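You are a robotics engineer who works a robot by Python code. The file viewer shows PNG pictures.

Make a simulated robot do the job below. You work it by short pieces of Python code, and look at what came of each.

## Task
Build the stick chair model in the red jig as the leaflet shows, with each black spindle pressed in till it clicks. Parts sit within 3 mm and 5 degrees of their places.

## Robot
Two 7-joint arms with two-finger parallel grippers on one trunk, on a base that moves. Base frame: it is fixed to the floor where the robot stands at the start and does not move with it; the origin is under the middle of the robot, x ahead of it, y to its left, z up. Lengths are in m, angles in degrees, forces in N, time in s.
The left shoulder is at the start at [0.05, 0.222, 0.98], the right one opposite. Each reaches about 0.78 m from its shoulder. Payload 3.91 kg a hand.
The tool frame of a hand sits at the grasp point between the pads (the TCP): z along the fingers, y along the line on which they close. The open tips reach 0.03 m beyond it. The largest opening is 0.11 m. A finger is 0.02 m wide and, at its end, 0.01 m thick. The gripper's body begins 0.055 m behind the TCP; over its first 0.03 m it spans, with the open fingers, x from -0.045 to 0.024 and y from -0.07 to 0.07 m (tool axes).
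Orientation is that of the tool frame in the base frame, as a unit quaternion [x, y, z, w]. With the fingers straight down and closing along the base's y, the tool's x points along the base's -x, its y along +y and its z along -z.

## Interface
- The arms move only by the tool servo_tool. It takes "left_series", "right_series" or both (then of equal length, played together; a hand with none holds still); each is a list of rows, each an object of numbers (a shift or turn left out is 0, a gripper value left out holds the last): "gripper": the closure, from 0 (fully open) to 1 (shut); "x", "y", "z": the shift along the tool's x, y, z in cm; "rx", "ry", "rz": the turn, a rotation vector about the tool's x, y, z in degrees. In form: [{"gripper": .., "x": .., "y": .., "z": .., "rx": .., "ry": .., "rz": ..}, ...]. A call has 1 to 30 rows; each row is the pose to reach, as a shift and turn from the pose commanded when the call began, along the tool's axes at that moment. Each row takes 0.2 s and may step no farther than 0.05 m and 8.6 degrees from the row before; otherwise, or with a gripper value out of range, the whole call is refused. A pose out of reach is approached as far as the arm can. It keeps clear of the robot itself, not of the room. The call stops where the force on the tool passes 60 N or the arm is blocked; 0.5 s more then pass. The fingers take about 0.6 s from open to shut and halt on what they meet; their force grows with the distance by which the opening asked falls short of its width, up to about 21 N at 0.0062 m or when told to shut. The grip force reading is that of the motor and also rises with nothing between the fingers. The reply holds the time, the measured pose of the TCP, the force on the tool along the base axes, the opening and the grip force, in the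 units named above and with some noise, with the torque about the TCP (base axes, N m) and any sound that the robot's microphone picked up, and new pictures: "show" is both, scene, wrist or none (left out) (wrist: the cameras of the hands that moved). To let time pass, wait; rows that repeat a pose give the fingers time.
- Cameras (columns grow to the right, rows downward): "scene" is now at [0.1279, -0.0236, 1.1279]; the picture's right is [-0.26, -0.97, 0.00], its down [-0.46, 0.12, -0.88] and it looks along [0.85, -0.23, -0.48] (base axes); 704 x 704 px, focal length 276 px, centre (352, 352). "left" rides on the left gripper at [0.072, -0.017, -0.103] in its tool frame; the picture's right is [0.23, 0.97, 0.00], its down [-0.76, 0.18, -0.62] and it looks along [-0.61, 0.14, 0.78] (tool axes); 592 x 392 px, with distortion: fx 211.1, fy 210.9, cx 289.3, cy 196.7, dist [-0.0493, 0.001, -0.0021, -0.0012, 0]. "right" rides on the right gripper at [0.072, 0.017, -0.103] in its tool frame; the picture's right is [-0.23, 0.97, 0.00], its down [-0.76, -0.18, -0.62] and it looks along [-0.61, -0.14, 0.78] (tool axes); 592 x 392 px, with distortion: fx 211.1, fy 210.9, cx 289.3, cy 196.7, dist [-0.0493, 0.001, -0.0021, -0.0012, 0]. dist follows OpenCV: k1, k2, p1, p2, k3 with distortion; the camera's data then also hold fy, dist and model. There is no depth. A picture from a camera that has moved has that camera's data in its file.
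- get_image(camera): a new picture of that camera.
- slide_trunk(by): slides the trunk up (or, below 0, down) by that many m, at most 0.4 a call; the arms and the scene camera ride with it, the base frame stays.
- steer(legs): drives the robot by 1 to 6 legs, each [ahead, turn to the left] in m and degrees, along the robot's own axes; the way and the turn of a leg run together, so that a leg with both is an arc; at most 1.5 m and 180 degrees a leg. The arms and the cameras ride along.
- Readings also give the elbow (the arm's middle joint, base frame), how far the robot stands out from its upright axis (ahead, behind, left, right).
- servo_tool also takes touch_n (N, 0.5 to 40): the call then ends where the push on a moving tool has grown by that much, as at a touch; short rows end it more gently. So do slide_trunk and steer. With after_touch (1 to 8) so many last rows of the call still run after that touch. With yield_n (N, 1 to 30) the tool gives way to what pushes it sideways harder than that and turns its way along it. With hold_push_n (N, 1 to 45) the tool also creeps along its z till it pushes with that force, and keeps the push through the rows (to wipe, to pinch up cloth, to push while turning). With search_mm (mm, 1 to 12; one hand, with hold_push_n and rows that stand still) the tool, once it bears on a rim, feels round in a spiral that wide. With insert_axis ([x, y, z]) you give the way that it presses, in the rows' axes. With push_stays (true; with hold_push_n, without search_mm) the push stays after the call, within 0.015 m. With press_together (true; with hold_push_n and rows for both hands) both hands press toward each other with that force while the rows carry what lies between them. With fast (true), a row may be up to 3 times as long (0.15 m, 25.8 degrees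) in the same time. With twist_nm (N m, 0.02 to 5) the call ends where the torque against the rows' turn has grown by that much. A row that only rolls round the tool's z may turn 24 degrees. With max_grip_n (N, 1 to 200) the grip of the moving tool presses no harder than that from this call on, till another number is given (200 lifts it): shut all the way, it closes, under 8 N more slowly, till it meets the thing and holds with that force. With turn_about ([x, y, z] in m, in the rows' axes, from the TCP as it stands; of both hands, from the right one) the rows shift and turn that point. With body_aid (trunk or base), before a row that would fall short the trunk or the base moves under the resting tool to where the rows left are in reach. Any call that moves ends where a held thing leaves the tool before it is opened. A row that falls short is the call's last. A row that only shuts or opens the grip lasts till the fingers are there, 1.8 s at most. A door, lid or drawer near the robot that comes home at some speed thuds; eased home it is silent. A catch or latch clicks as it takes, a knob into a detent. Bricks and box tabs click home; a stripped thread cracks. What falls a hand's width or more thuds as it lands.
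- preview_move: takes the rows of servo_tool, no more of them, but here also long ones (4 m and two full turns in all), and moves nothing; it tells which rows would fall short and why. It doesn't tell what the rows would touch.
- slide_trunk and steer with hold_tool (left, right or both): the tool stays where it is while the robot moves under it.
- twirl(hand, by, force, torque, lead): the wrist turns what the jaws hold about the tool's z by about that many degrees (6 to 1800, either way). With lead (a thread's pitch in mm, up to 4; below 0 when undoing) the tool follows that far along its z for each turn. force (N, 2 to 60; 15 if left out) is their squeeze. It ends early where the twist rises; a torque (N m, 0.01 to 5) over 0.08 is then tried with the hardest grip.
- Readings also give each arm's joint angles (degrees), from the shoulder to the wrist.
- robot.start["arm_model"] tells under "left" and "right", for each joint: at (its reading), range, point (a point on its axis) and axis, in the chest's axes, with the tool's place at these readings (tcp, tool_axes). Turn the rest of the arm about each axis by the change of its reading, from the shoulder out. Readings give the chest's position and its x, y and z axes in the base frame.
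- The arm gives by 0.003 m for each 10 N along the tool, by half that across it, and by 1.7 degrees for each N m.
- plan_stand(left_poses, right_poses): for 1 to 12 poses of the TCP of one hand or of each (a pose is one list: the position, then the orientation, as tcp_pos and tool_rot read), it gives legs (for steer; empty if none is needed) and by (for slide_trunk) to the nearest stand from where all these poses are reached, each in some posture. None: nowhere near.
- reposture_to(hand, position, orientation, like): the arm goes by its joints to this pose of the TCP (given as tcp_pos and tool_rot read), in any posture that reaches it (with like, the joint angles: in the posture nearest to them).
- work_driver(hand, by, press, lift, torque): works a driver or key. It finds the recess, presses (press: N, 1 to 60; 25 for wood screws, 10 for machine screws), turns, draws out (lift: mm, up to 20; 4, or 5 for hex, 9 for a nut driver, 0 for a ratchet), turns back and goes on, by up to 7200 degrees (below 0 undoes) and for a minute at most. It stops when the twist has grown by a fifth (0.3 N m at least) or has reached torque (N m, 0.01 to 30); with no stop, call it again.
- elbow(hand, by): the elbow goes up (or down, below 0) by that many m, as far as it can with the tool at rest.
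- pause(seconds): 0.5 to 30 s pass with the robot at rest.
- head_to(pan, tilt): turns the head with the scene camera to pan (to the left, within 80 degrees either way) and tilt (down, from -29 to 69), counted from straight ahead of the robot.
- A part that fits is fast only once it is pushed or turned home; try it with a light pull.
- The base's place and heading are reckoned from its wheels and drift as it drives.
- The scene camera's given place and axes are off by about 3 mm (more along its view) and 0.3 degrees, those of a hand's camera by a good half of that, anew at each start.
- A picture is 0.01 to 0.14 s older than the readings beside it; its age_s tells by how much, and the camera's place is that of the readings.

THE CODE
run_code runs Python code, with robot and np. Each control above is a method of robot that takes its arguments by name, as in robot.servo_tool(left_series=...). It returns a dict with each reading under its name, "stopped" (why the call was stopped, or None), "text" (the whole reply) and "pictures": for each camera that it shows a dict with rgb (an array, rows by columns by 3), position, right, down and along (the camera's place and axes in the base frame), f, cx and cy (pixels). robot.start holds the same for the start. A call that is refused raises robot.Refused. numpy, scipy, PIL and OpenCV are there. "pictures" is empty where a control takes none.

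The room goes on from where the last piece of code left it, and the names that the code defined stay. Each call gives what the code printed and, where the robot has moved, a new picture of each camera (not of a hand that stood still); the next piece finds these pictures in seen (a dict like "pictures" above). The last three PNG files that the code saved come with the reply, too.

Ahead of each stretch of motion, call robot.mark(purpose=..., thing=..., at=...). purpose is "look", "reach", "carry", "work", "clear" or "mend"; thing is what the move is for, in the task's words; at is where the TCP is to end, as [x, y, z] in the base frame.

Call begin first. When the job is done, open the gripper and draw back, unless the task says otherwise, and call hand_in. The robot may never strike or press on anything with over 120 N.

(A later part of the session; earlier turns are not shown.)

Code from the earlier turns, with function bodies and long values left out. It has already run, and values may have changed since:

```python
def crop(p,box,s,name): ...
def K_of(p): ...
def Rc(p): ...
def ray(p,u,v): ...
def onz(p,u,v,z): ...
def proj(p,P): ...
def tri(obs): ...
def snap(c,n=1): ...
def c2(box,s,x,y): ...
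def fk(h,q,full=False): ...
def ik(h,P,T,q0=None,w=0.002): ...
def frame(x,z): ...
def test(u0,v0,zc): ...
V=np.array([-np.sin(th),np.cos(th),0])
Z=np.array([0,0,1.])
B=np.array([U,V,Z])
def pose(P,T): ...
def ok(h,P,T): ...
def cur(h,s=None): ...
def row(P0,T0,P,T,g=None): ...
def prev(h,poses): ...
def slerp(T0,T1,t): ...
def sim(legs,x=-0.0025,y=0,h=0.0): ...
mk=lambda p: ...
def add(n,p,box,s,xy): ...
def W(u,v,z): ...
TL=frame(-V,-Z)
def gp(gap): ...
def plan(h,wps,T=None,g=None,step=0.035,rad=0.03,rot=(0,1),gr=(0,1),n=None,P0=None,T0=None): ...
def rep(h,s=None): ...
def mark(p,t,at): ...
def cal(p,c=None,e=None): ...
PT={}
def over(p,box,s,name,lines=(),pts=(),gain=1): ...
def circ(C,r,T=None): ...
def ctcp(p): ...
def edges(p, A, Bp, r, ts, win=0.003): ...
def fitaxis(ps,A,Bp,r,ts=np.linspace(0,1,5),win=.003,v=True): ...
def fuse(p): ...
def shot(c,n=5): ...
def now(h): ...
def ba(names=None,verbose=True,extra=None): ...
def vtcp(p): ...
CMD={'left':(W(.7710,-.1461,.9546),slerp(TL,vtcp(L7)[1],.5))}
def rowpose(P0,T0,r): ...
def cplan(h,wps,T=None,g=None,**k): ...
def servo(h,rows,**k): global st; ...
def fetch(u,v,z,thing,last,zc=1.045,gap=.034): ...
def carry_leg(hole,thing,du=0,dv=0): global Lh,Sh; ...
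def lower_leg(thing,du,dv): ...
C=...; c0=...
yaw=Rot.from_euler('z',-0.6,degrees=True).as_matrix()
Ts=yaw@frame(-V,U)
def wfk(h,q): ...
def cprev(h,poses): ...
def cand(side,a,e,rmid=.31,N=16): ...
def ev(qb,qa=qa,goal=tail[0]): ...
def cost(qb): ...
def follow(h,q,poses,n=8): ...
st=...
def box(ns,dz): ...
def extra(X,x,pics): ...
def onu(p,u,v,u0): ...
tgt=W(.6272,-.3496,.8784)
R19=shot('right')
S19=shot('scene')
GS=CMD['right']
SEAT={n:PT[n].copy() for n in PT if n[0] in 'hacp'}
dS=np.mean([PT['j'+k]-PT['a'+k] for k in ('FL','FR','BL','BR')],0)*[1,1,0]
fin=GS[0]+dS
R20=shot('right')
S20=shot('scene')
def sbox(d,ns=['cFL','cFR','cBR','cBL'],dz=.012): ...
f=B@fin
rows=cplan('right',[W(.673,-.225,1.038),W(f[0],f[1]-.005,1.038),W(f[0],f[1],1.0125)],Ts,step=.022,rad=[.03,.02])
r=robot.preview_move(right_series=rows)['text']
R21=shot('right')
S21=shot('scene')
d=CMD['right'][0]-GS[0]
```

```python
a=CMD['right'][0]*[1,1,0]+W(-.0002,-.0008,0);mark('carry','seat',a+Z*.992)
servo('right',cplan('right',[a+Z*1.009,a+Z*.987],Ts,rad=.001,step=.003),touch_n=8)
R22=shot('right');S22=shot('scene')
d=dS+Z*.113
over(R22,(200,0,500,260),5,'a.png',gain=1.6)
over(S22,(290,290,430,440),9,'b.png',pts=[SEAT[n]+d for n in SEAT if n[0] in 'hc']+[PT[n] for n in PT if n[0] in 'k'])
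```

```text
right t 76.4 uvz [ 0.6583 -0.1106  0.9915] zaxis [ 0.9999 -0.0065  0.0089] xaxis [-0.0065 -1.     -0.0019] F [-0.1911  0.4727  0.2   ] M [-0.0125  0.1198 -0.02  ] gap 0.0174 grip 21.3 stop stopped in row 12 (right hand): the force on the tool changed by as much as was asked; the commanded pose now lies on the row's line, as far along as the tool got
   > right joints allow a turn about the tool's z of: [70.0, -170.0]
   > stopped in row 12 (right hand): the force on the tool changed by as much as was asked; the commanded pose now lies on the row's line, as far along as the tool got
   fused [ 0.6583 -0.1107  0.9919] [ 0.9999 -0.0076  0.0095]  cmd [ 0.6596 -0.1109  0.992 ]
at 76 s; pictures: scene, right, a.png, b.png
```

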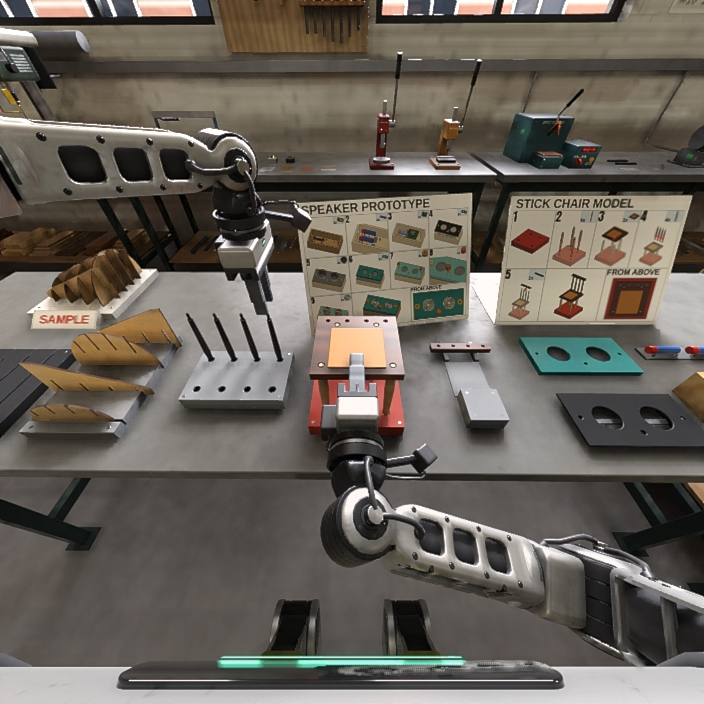

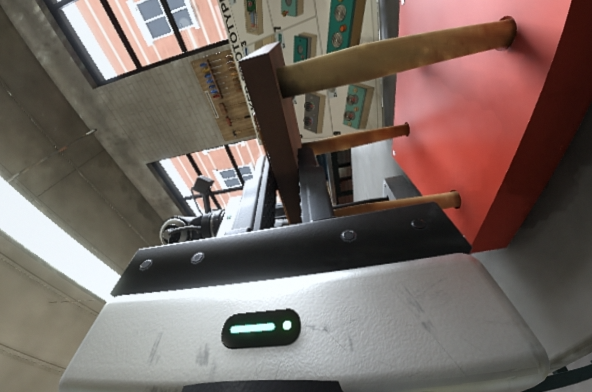

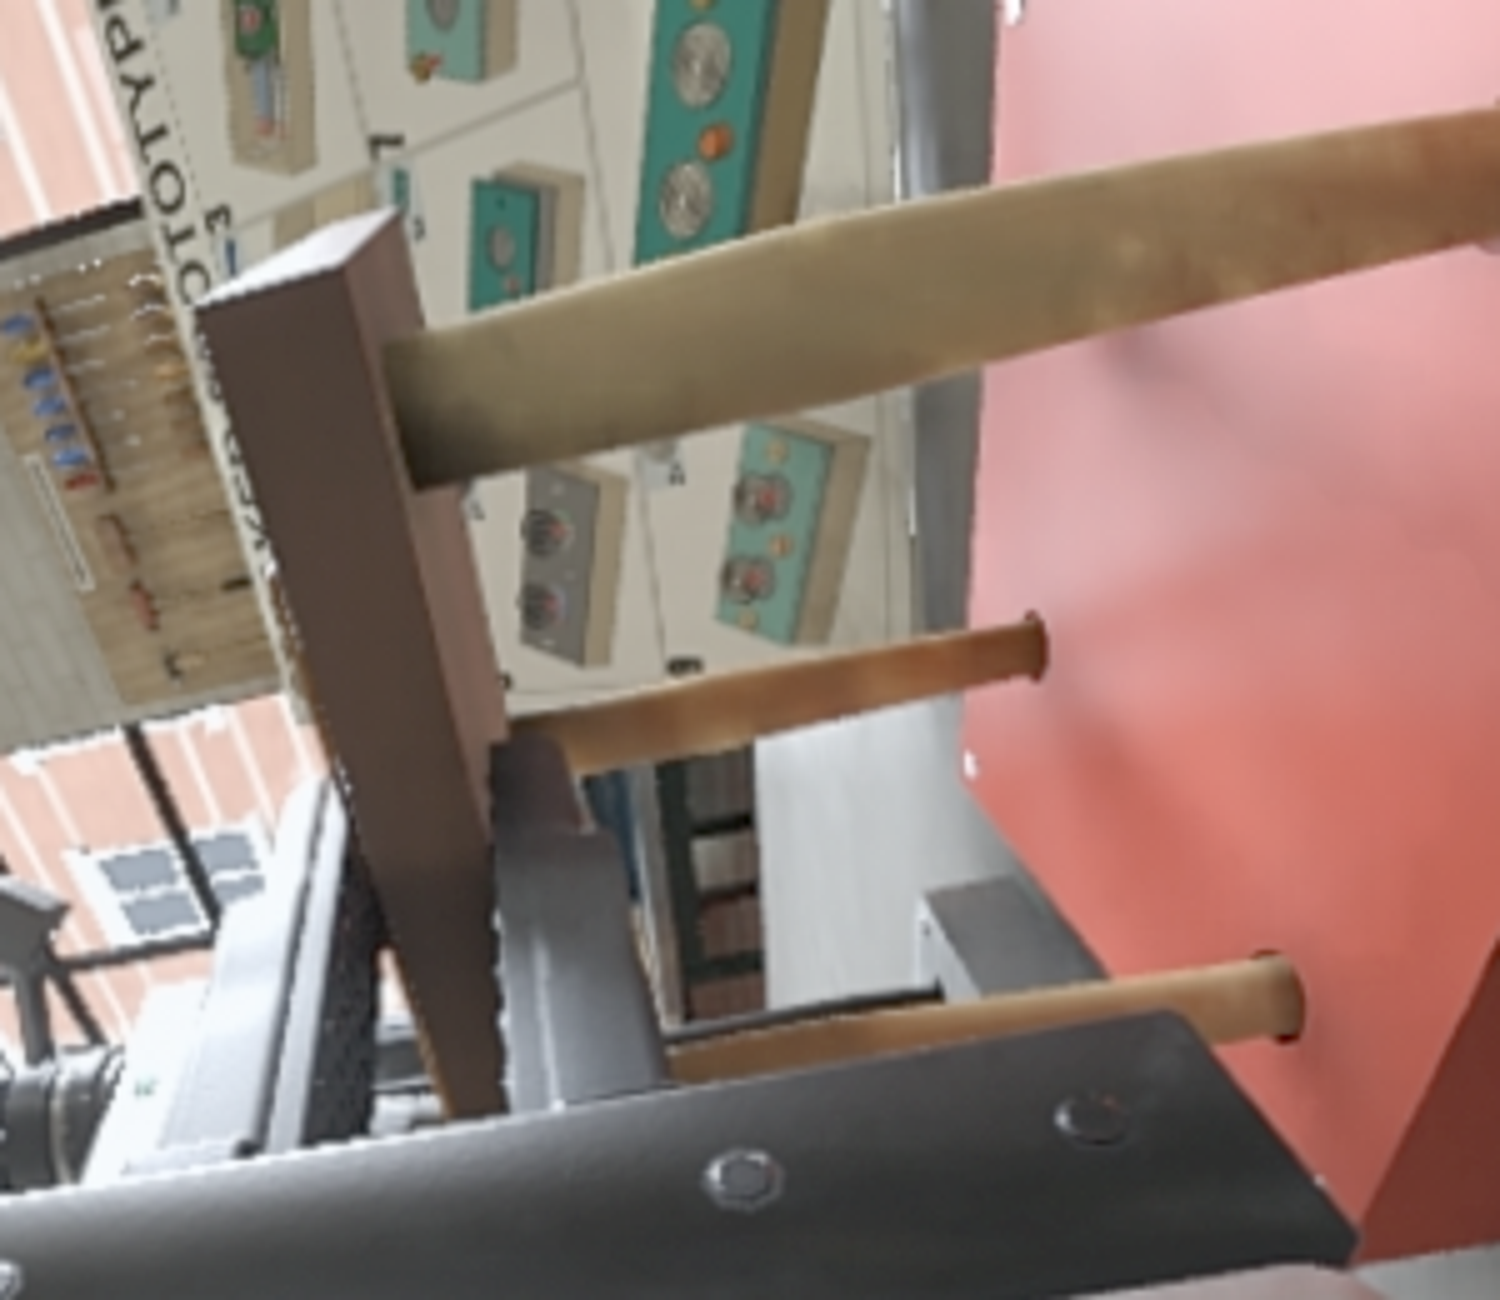

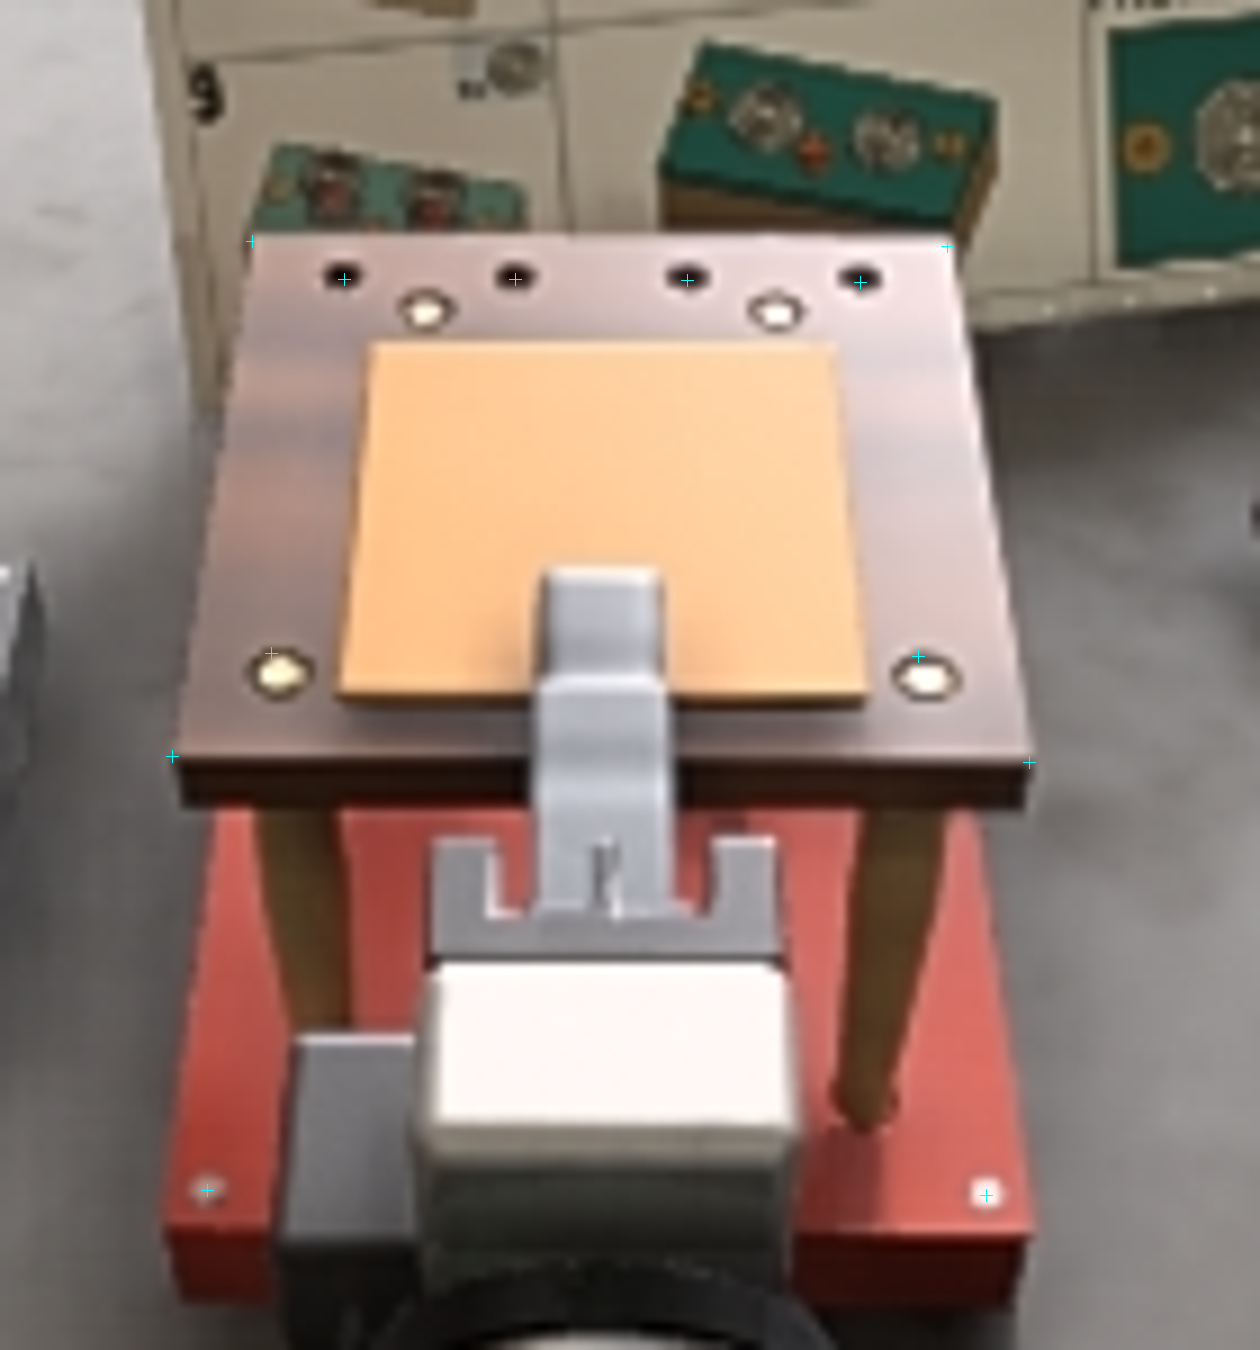

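```python
TR=yaw@frame(-V,-Z)
RC=np.mean([PT['r%d'%i] for i in (1,2,3,4)],0);print(B@RC,[B@PT['r%d'%i] for i in (1,2,3,4)])
rc=B@RC
wp=[W(.606,-.111,.992),W(.612,-.215,.975),W(.72,-.31,.975),W(rc[0],rc[1],.965),W(rc[0],rc[1],.93)]
rows=cplan('right',wp,TR,step=.03,rad=[.015,.03,.05,.02],rot=(.45,.93))
print(len(rows),robot.preview_move(right_series=rows)['text'])
ps=[rowpose(*CMD['right'],r) for r in rows]
qs=follow('right',st['right_joint angles'],ps,n=2)
for p,q in zip(ps,qs):print(B@p[0],B@p[1][:,2],q.round(),B@(C.T@fk('right',q,True)[2][3]+c0))
```

```text
[ 0.8545 -0.3517  0.8647] [array([ 0.8547, -0.3007,  0.8648]), array([ 0.8548, -0.3346,  0.8647]), array([ 0.8544, -0.3688,  0.8647]), array([ 0.854 , -0.4027,  0.8647])]
30 every row is in reach
[ 0.6526 -0.1109  0.992 ] [ 0.9999 -0.0105 -0.    ] [ 17.  14. -74. 123. -65. -83. -22.] [ 0.4166 -0.3785  0.8997]
[ 0.6438 -0.1109  0.992 ] [ 0.9999 -0.0105 -0.    ] [ 16.  14. -75. 124. -67. -84. -23.] [ 0.4121 -0.3787  0.8984]
[ 0.6334 -0.1109  0.992 ] [ 0.9999 -0.0105 -0.    ] [ 15.  15. -76. 125. -68. -85. -23.] [ 0.4067 -0.379   0.8968]
[ 0.6215 -0.111   0.992 ] [ 0.9999 -0.0105 -0.    ] [ 14.  15. -77. 126. -70. -86. -23.] [ 0.4004 -0.3791  0.8952]
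[ 0.6095 -0.1152  0.9913] [ 0.9999 -0.0105 -0.    ] [ 12.  16. -79. 127. -72. -87. -23.] [ 0.3933 -0.3838  0.8944]
[ 0.607  -0.1289  0.9891] [ 0.9999 -0.0105 -0.    ] [ 12.  19. -79. 129. -72. -86. -22.] [ 0.3897 -0.3992  0.8973]
[ 0.6079 -0.1442  0.9866] [ 0.9999 -0.0105 -0.    ] [ 11.  22. -78. 131. -72. -86. -21.] [ 0.3875 -0.4165  0.9021]
[ 0.6089 -0.1605  0.9839] [ 0.9999 -0.0105 -0.    ] [ 11.  26. -78. 133. -71. -85. -19.] [ 0.3848 -0.435   0.9084]
[ 0.6098 -0.1777  0.9811] [ 0.9999 -0.0105 -0.    ] [ 11.  30. -77. 134. -71. -84. -17.] [ 0.3816 -0.4544  0.9166]
[ 0.6115 -0.1955  0.9783] [ 0.9999 -0.0105 -0.    ] [ 10.  34. -76. 136. -70. -83. -14.] [ 0.3785 -0.4743  0.9269]
[ 0.6175 -0.2131  0.9762] [ 0.9999 -0.0105 -0.    ] [ 11.  38. -75. 137. -68. -82. -11.] [ 0.3776 -0.4929  0.9389]
[ 0.6285 -0.2288  0.9751] [ 0.9999 -0.0105 -0.    ] [ 11.  42. -73. 137. -66. -80.  -9.] [ 0.3796 -0.5084  0.951 ]
[ 0.6429 -0.2422  0.975 ] [ 0.9999 -0.0105 -0.    ] [ 13.  45. -71. 137. -63. -79.  -6.] [ 0.3836 -0.52    0.9621]
[ 0.6578 -0.2553  0.975 ] [ 0.9997 -0.0105 -0.022 ] [ 14.  48. -68. 137. -58. -77.  -5.] [ 0.388  -0.5306  0.9733]
[ 0.6728 -0.2685  0.975 ] [ 0.9866 -0.0103 -0.1629] [ 18.  50. -64. 139. -42. -77.  -9.] [ 0.3977 -0.5409  0.9876]
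[ 0.6879 -0.2816  0.975 ] [ 0.9537 -0.01   -0.3006] [ 22.  53. -59. 140. -25. -77. -13.] [ 0.4095 -0.5499  1.0035]
[ 0.7037 -0.2937  0.9747] [ 0.9021 -0.0094 -0.4314] [ 27.  55. -55. 139.  -8. -78. -17.] [ 0.4225 -0.5561  1.0188]
[ 0.7203 -0.3041  0.9742] [ 0.8336 -0.0087 -0.5523] [ 33.  55. -52. 136.   8. -79. -22.] [ 0.4367 -0.5581  1.0313]
[ 0.7373 -0.313   0.9734] [ 0.7507 -0.0079 -0.6605] [ 38.  54. -50. 131.  22. -80. -28.] [ 0.4523 -0.5556  1.0401]
[ 0.7546 -0.3203  0.9724] [ 0.6566 -0.0069 -0.7542] [ 43.  52. -49. 124.  33. -83. -33.] [ 0.4698 -0.5488  1.0459]
[ 0.7718 -0.3261  0.9711] [ 0.5545 -0.0058 -0.8322] [ 48.  49. -48. 116.  42. -87. -39.] [ 0.4888 -0.5384  1.0504]
[ 0.7884 -0.3312  0.9699] [ 0.4479 -0.0047 -0.8941] [ 52.  46. -48. 108.  48. -90. -44.] [ 0.5081 -0.5255  1.0552]
[ 0.8041 -0.3361  0.9687] [ 0.3402 -0.0036 -0.9403] [ 56.  42. -49.  98.  53. -94. -49.] [ 0.527  -0.5108  1.0613]
[ 0.8189 -0.3407  0.9676] [ 0.2347 -0.0025 -0.9721] [ 60.  38. -50.  88.  57. -98. -54.] [ 0.5451 -0.4946  1.069 ]
[ 0.8327 -0.345   0.9666] [ 0.1341 -0.0014 -0.991 ] [  64.   34.  -51.   78.   59. -101.  -58.] [ 0.5622 -0.4769  1.0785]
[ 0.845  -0.3488  0.9641] [ 0.0409 -0.0004 -0.9992] [  68.   30.  -52.   67.   60. -103.  -63.] [ 0.5779 -0.4576  1.0892]
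[ 0.853  -0.3512  0.956 ] [ 0. -0. -1.] [  69.   27.  -53.   60.   60. -103.  -66.] [ 0.5853 -0.4457  1.0933]
[ 0.8545 -0.3517  0.9459] [ 0. -0. -1.] [  68.   27.  -53.   59.   59. -101.  -67.] [ 0.5849 -0.4442  1.0898]
[ 0.8545 -0.3517  0.9371] [ 0. -0. -1.] [  68.   27.  -53.   58.   59. -100.  -67.] [ 0.5839 -0.4436  1.0863]
[ 0.8545 -0.3517  0.93  ] [ 0. -0. -1.] [ 67.  27. -53.  58.  59. -99. -67.] [ 0.5831 -0.4431  1.0834]
at 76 s; pictures: scene
```

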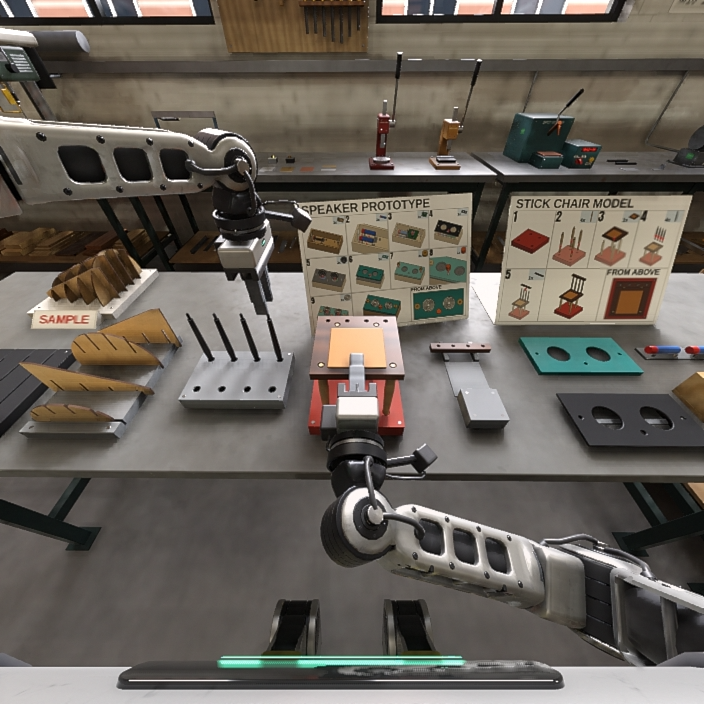

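```python
print(cprev('right',ps[1::2]+[(W(rc[0],rc[1],.878),TR),(W(rc[0],rc[1],.95),TR),(W(.79,-.30,1.16),TR),(W(.782,-.111,1.17),TR),(W(.782,-.111,1.13),TR)]))
mark('clear','seat',CMD['right'][0])
servo('right',[{'gripper':gp(.036)}])
mark('reach','top rail',wp[-1])
servo('right',rows);print(st['right_joint angles'],st['chest position'])
R23=shot('right');S23=shot('scene');L23=shot('left')
d=dS+Z*.113
over(R23,(150,0,450,260),5,'a.png',pts=[PT['r%d'%i] for i in (1,2,3,4)])
over(S23,(290,290,430,440),9,'b.png',pts=[SEAT[n]+d for n in SEAT if n[0] in 'hca']+[PT[n] for n in PT if n[:2]=='kF'])
```

```text
every row is in reach
right t 77.0 uvz [ 0.6583 -0.1106  0.9917] zaxis [ 1.     -0.0056 -0.002 ] xaxis [-0.0056 -1.      0.0002] F [-0.106   1.0994  0.1   ] M [0.0098 0.0019 0.03  ] gap 0.0357 grip 0.1 stop None
   > left_mean force: [0.18, -0.21, -0.26]
   > right_mean force: [-0.4, -0.16, 0.61]
   > right joints allow a turn about the tool's z of: [70.0, -170.0]
   fused [ 0.6587 -0.1111  0.9924] [ 1.     -0.0068 -0.0005]  cmd [ 0.6596 -0.1109  0.992 ]
right t 83.4 uvz [ 0.8542 -0.3522  0.9313] zaxis [ 0.0013  0.0015 -1.    ] xaxis [-0.0058 -1.     -0.0015] F [-0.0317  0.7064 -0.5   ] M [ 0.0037 -0.0197  0.    ] gap 0.0357 grip 0.0 stop None
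   > right joints allow a turn about the tool's z of: [280.0, -100.0]
   fused [ 0.8549 -0.352   0.9309] [ 0.0025  0.0015 -1.    ]  cmd [ 0.8545 -0.3517  0.93  ]
[67.9, 27.8, -56.1, 58.4, 61.1, -98.0, -66.9] [0.2541, -0.1517, 1.1814]
at 83 s; pictures: scene, right, a.png, b.png
```

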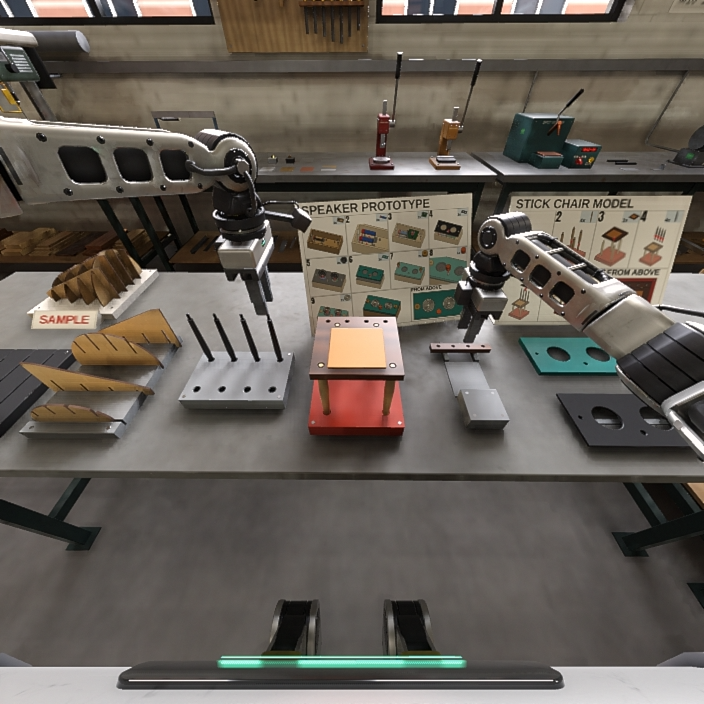

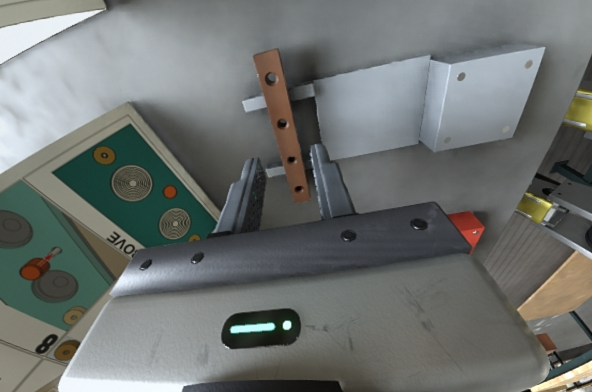

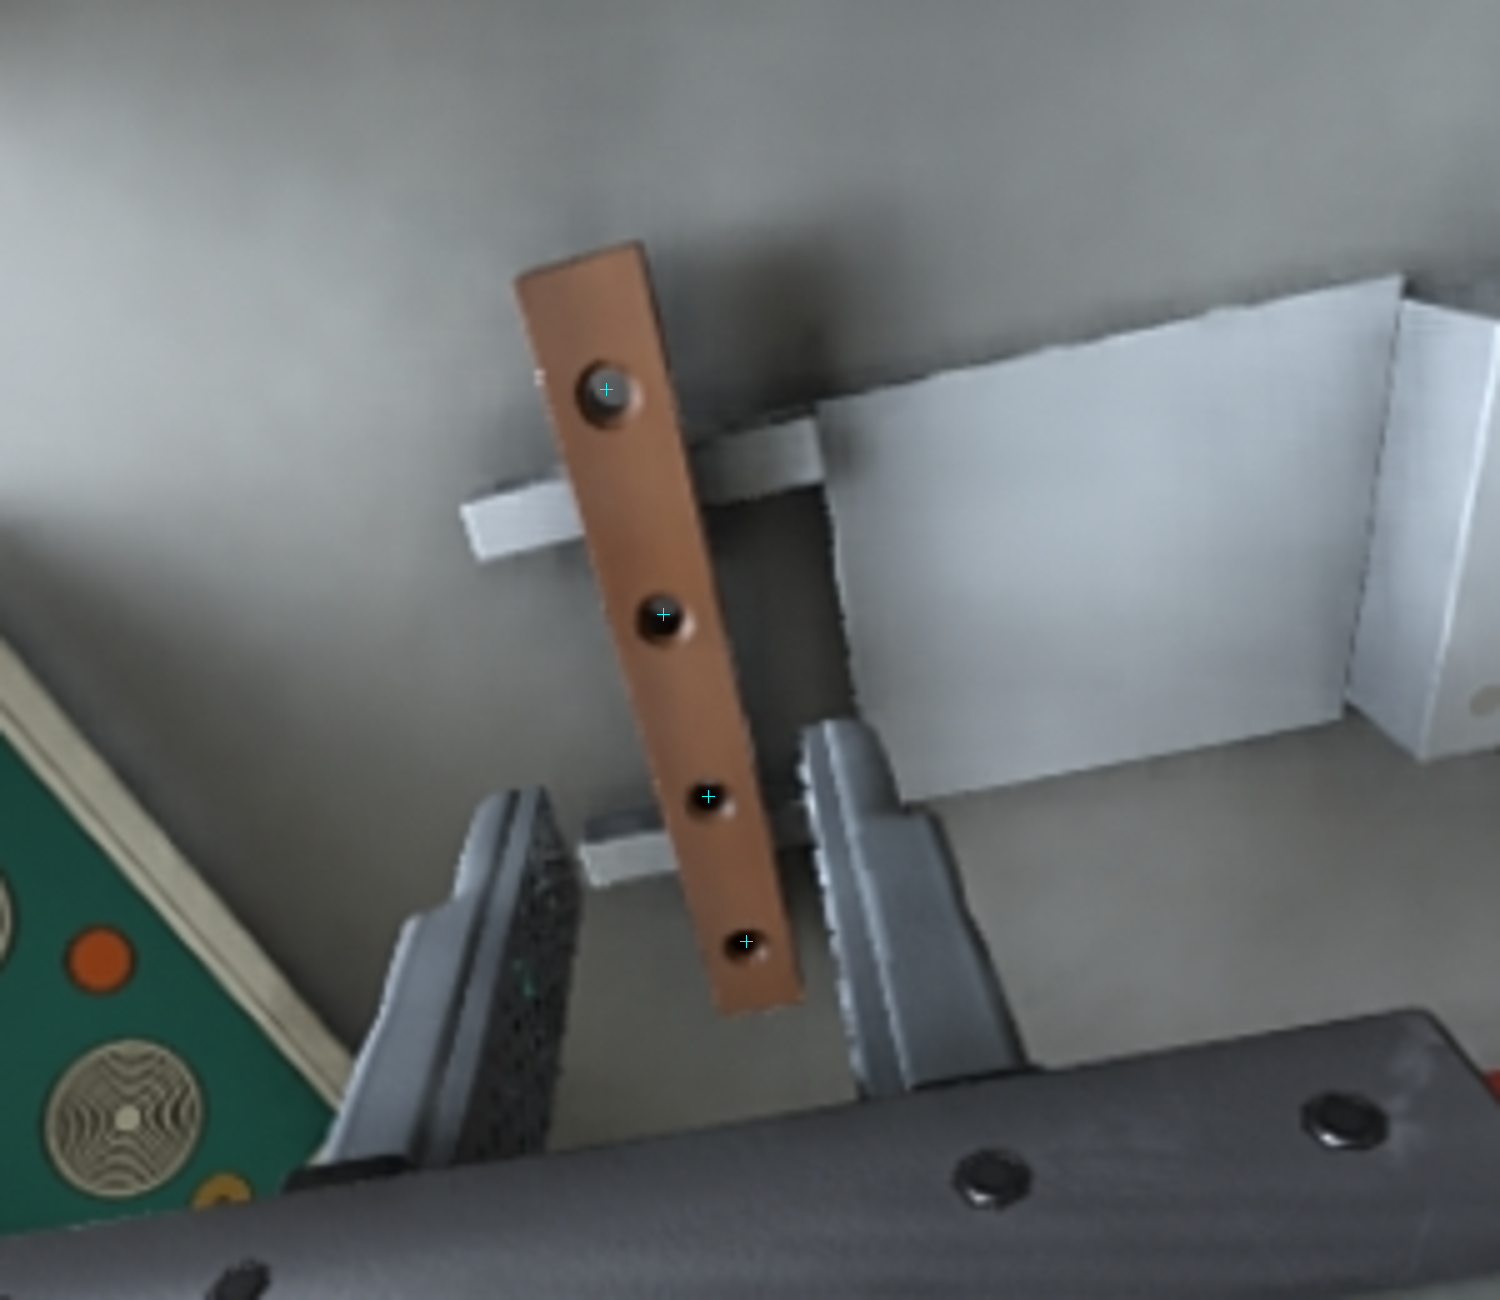

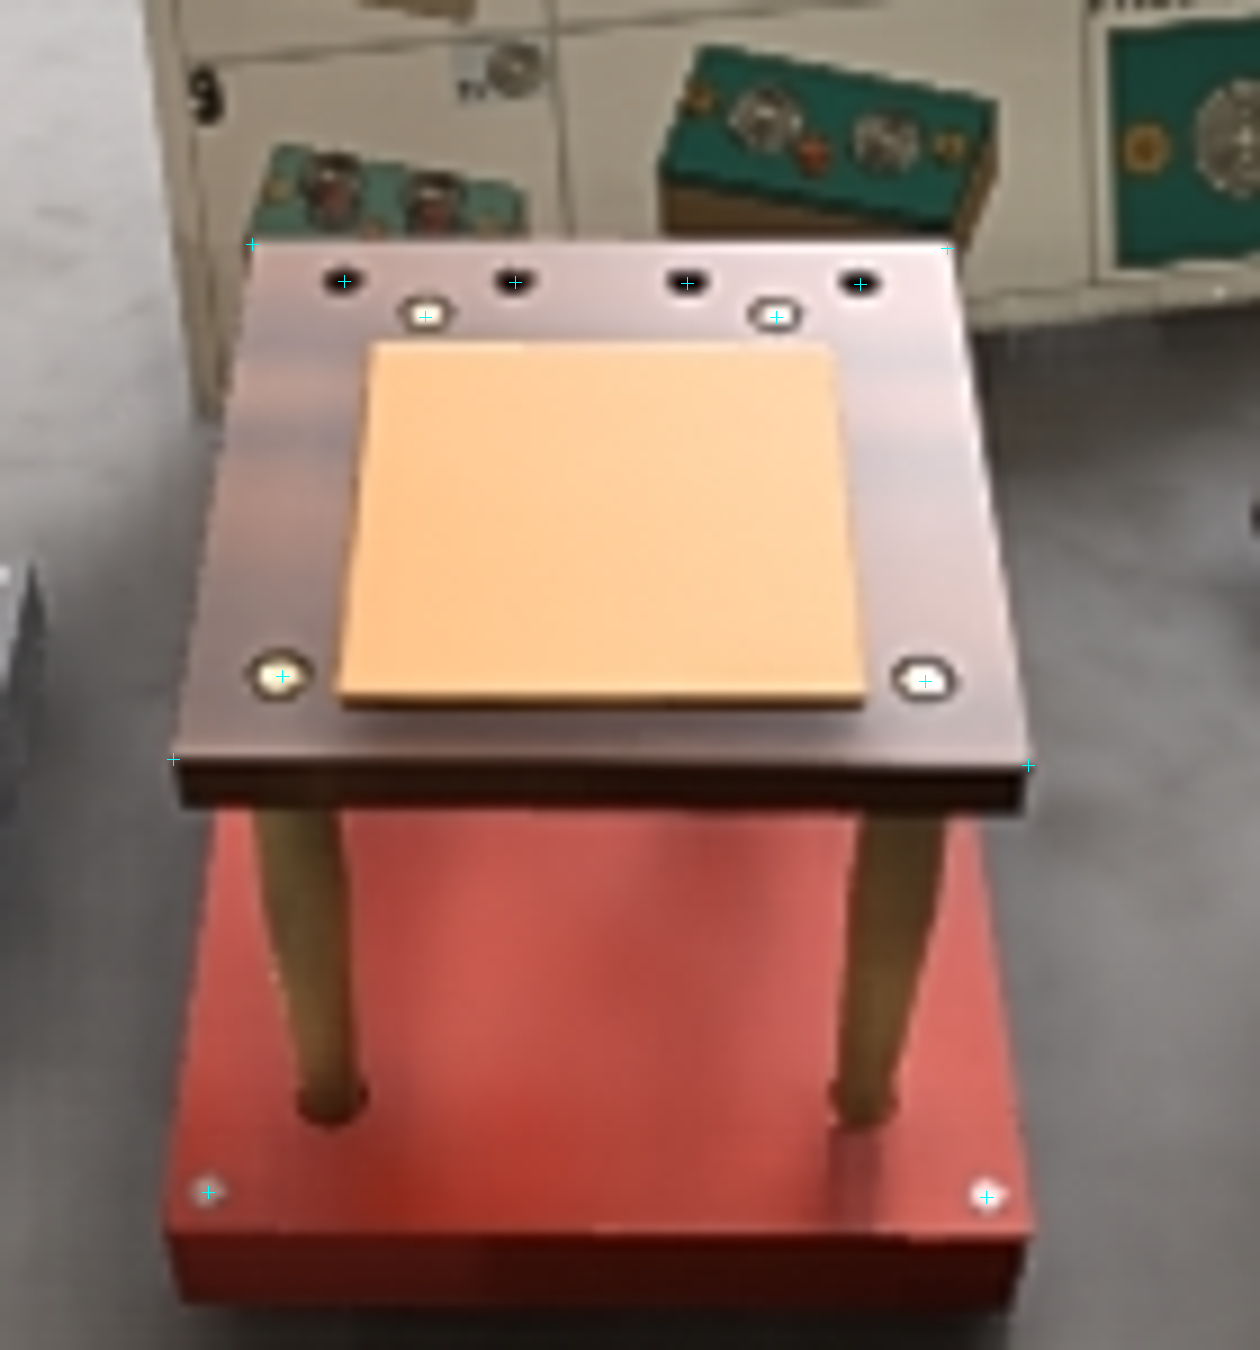

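```python
for n,xy in {'r4':(609,395),'r3':(665,620),'r2':(710,802),'r1':(746,946)}.items(): add(n,R23,(150,0),5,xy)
HS={i:SEAT['h%d'%i]+dS+Z*.1132 for i in (1,2,3,4)};TN={k:SEAT['a'+k]+dS+Z*.1132 for k in ('FL','FR','BL','BR')}
print({i:B@x for i,x in HS.items()},[(B@PT['s%d'%i],B@PT['S%d'%i]) for i in (1,2,3,4)])
tgt=W(.8080,.0537,.951);mark('reach','first black spindle',tgt)
rows=cplan('left',[tgt],TL,step=.025);rows.append(dict(rows[-1],gripper=1.0));servo('left',rows)
L24=shot('left');over(L24,(190,20,430,260),4,'c.png',pts=[PT[n] for n in PT if n[0] in 'ls' or n[:2]=='rk'],gain=1.5)
def look_sp(i):
    global Lh,Sh
    Lh=shot('left',8);Sh=shot('scene',8);H=HS[i]
    over(Lh,(230,70,370,200),9,'a.png',lines=[circ(H,.0045)],pts=list(HS.values())+list(TN.values()),gain=1.5)
    over(Sh,(315,270,405,335),14,'b.png',lines=[[H,H+Z*.08]],pts=list(HS.values())+list(TN.values()),gain=1.3)
    fitaxis([Sh],H+Z*.045,H+Z*.075,(.005,.005))
def carry_sp(i,thing,du=0,dv=0,zh=1.125,zt=1.145):
    P=CMD['left'][0];h=B@HS[i]+[du,dv,0];tgt=W(h[0],h[1],zh);mark('carry',thing,tgt);p=B@P
    servo('left',cplan('left',[P+Z*(1.02-P[2]),W((p[0]+h[0])/2,(p[1]-.03)/2,zt),W(h[0],h[1],zt),tgt],TL,rad=[.03,.04,.025],step=.03))
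    look_sp(i)
if .008<st['left_finger_gap']<.013: carry_sp(4,'first black spindle')
```

```text
{1: array([ 0.7827, -0.0605,  0.996 ]), 2: array([ 0.7824, -0.0942,  0.996 ]), 3: array([ 0.782 , -0.1281,  0.9961]), 4: array([ 0.7814, -0.1622,  0.9961])} [(array([0.8096, 0.2039, 0.869 ]), array([0.8082, 0.2032, 0.9929])), (array([0.8089, 0.1537, 0.869 ]), array([0.8085, 0.1541, 0.9917])), (array([0.8083, 0.1036, 0.8689]), array([0.8086, 0.1043, 0.9911])), (array([0.8077, 0.0536, 0.8689]), array([0.8081, 0.0541, 0.9915]))]
left t 85.2 uvz [0.8088 0.0531 0.9495] zaxis [-0.0041 -0.0018 -1.    ] xaxis [-0.0002 -1.      0.0018] F [ 0.3265 -0.6507  0.7   ] M [-0.008  -0.0117  0.    ] gap 0.0109 grip 20.7 stop None
   > left joints allow a turn about the tool's z of: [120.0, -220.0]
   fused [0.8083 0.0537 0.9498] [-0.0033 -0.0017 -1.    ]  cmd [0.808  0.0537 0.951 ]
left t 89.0 uvz [ 0.7828 -0.1613  1.1254] zaxis [-0.0041 -0.0018 -1.    ] xaxis [-0.0002 -1.      0.0018] F [ 0.1277  0.9401 -0.1   ] M [0.   0.   0.03] gap 0.0109 grip 21.0 stop None
   > left joints allow a turn about the tool's z of: [130.0, -220.0]
   fused [ 0.7826 -0.1614  1.125 ] [-0.0044 -0.0018 -1.    ]  cmd [ 0.7814 -0.1622  1.125 ]
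scene n [0.15 0.99 0.  ] off [0.1  0.25 0.25 0.2  0.2 ] w [ 9.2  9.7 10.9 12.2 12.6]
at 89 s; pictures: scene, left, c.png, a.png, b.png
```

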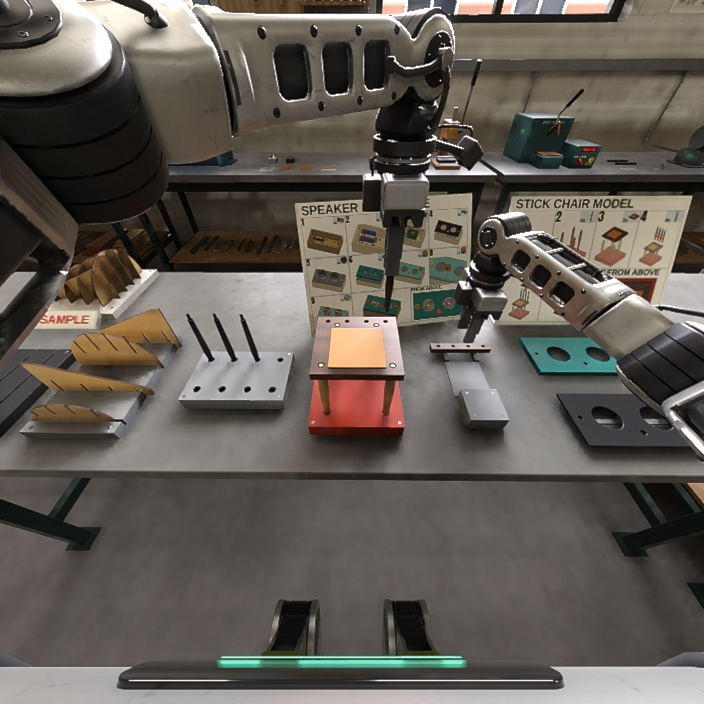

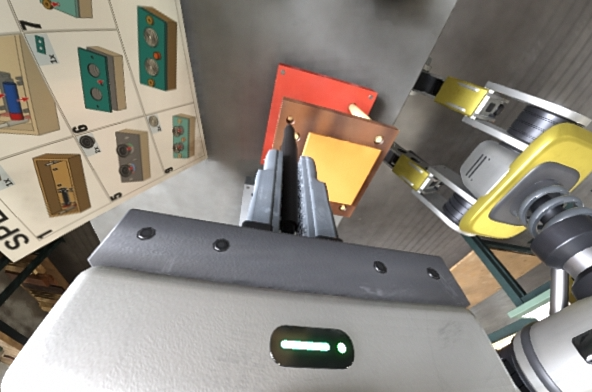

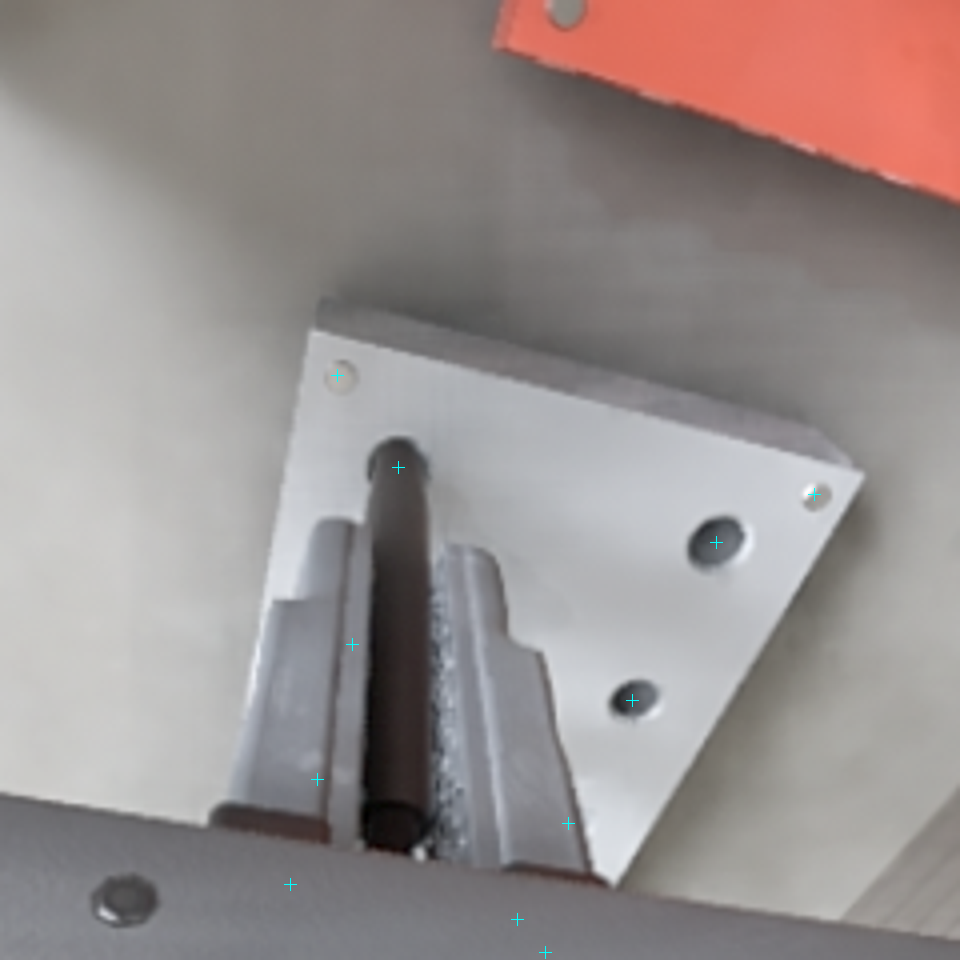

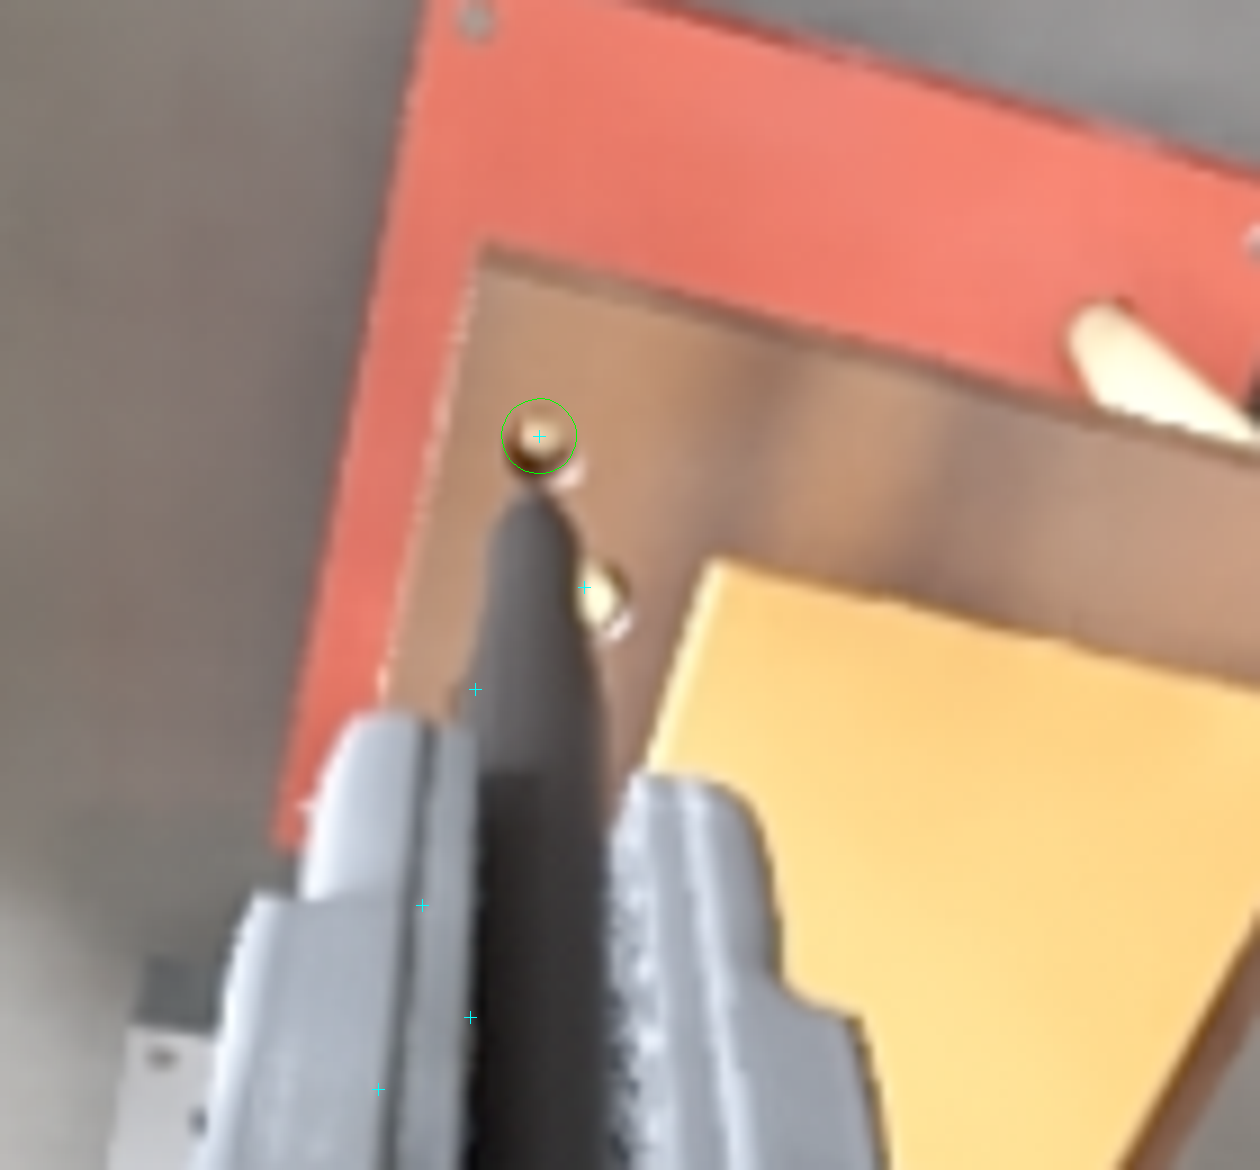

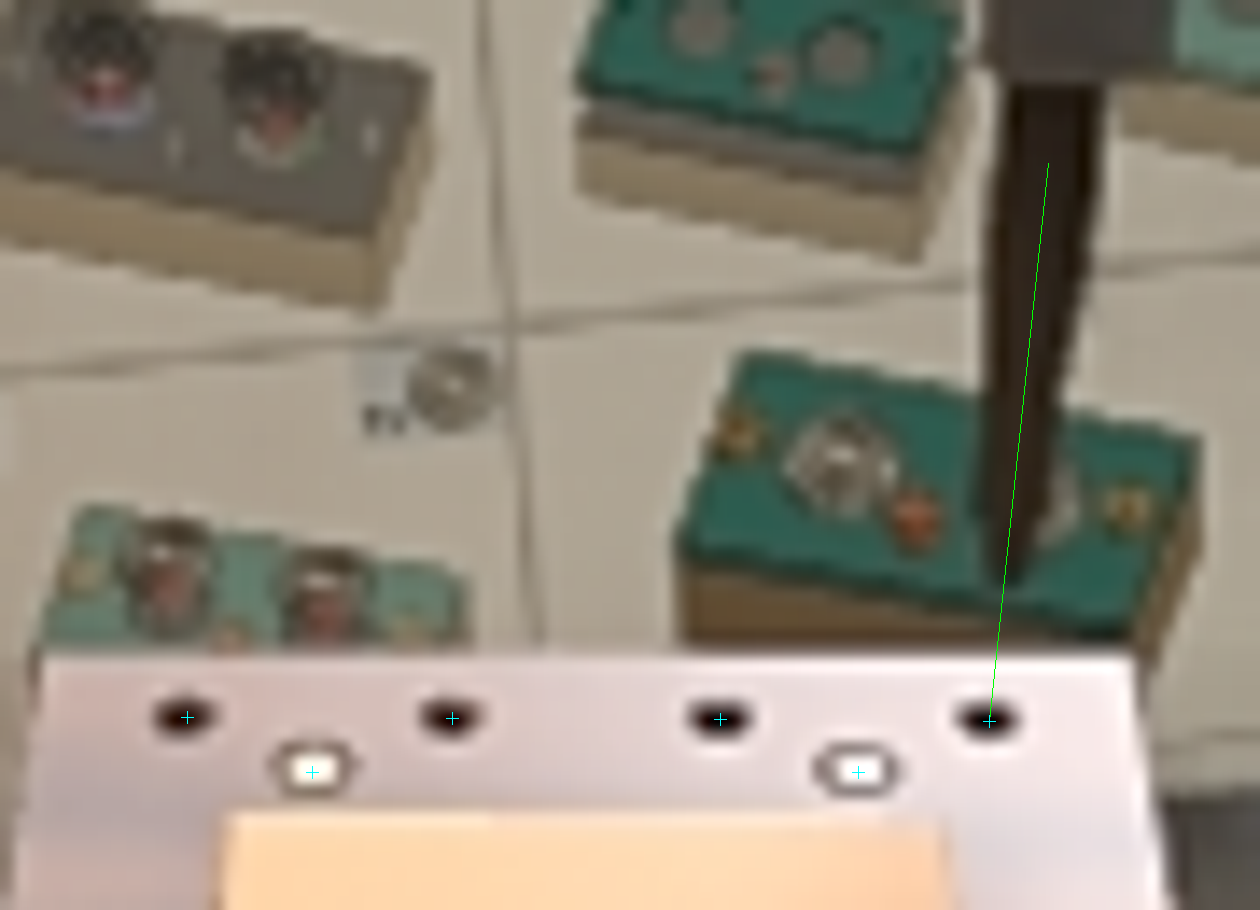

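```python
def lower_sp(thing,du,dv,z1=1.088):
    z0=CMD['left'][0][2];a=CMD['left'][0]*[1,1,0]+W(du,dv,0);mark('carry',thing,a+Z*1.094)
    servo('left',cplan('left',[a+Z*(z0-.004),a+Z*z1],TL,rad=.002,step=.005),touch_n=5)
lower_sp('first black spindle',-.0007,0)
look_sp(4)
```

```text
left t 91.7 uvz [ 0.7819 -0.1628  1.0922] zaxis [ 0.0003 -0.0028 -1.    ] xaxis [ 0.0026 -1.      0.0028] F [-0.4836 -1.2108  0.3   ] M [ 0.0271 -0.0356 -0.05  ] gap 0.0109 grip 21.1 stop stopped in row 10 (left hand): the force on the tool changed by as much as was asked; the commanded pose now lies on the row's line, as far along as the tool got
   > left joints allow a turn about the tool's z of: [140.0, -220.0]
   > heard: snap
   > stopped in row 10 (left hand): the force on the tool changed by as much as was asked; the commanded pose now lies on the row's line, as far along as the tool got
   fused [ 0.7811 -0.1622  1.0924] [-0.0003 -0.0027 -1.    ]  cmd [ 0.7807 -0.1622  1.0923]
scene n [0.15 0.99 0.  ] off [-0.    0.4   1.05  0.05 -0.9 ] w [12.4 12.4 13.9 15.9 13.8]
at 92 s; pictures: scene, left, a.png, b.png
```

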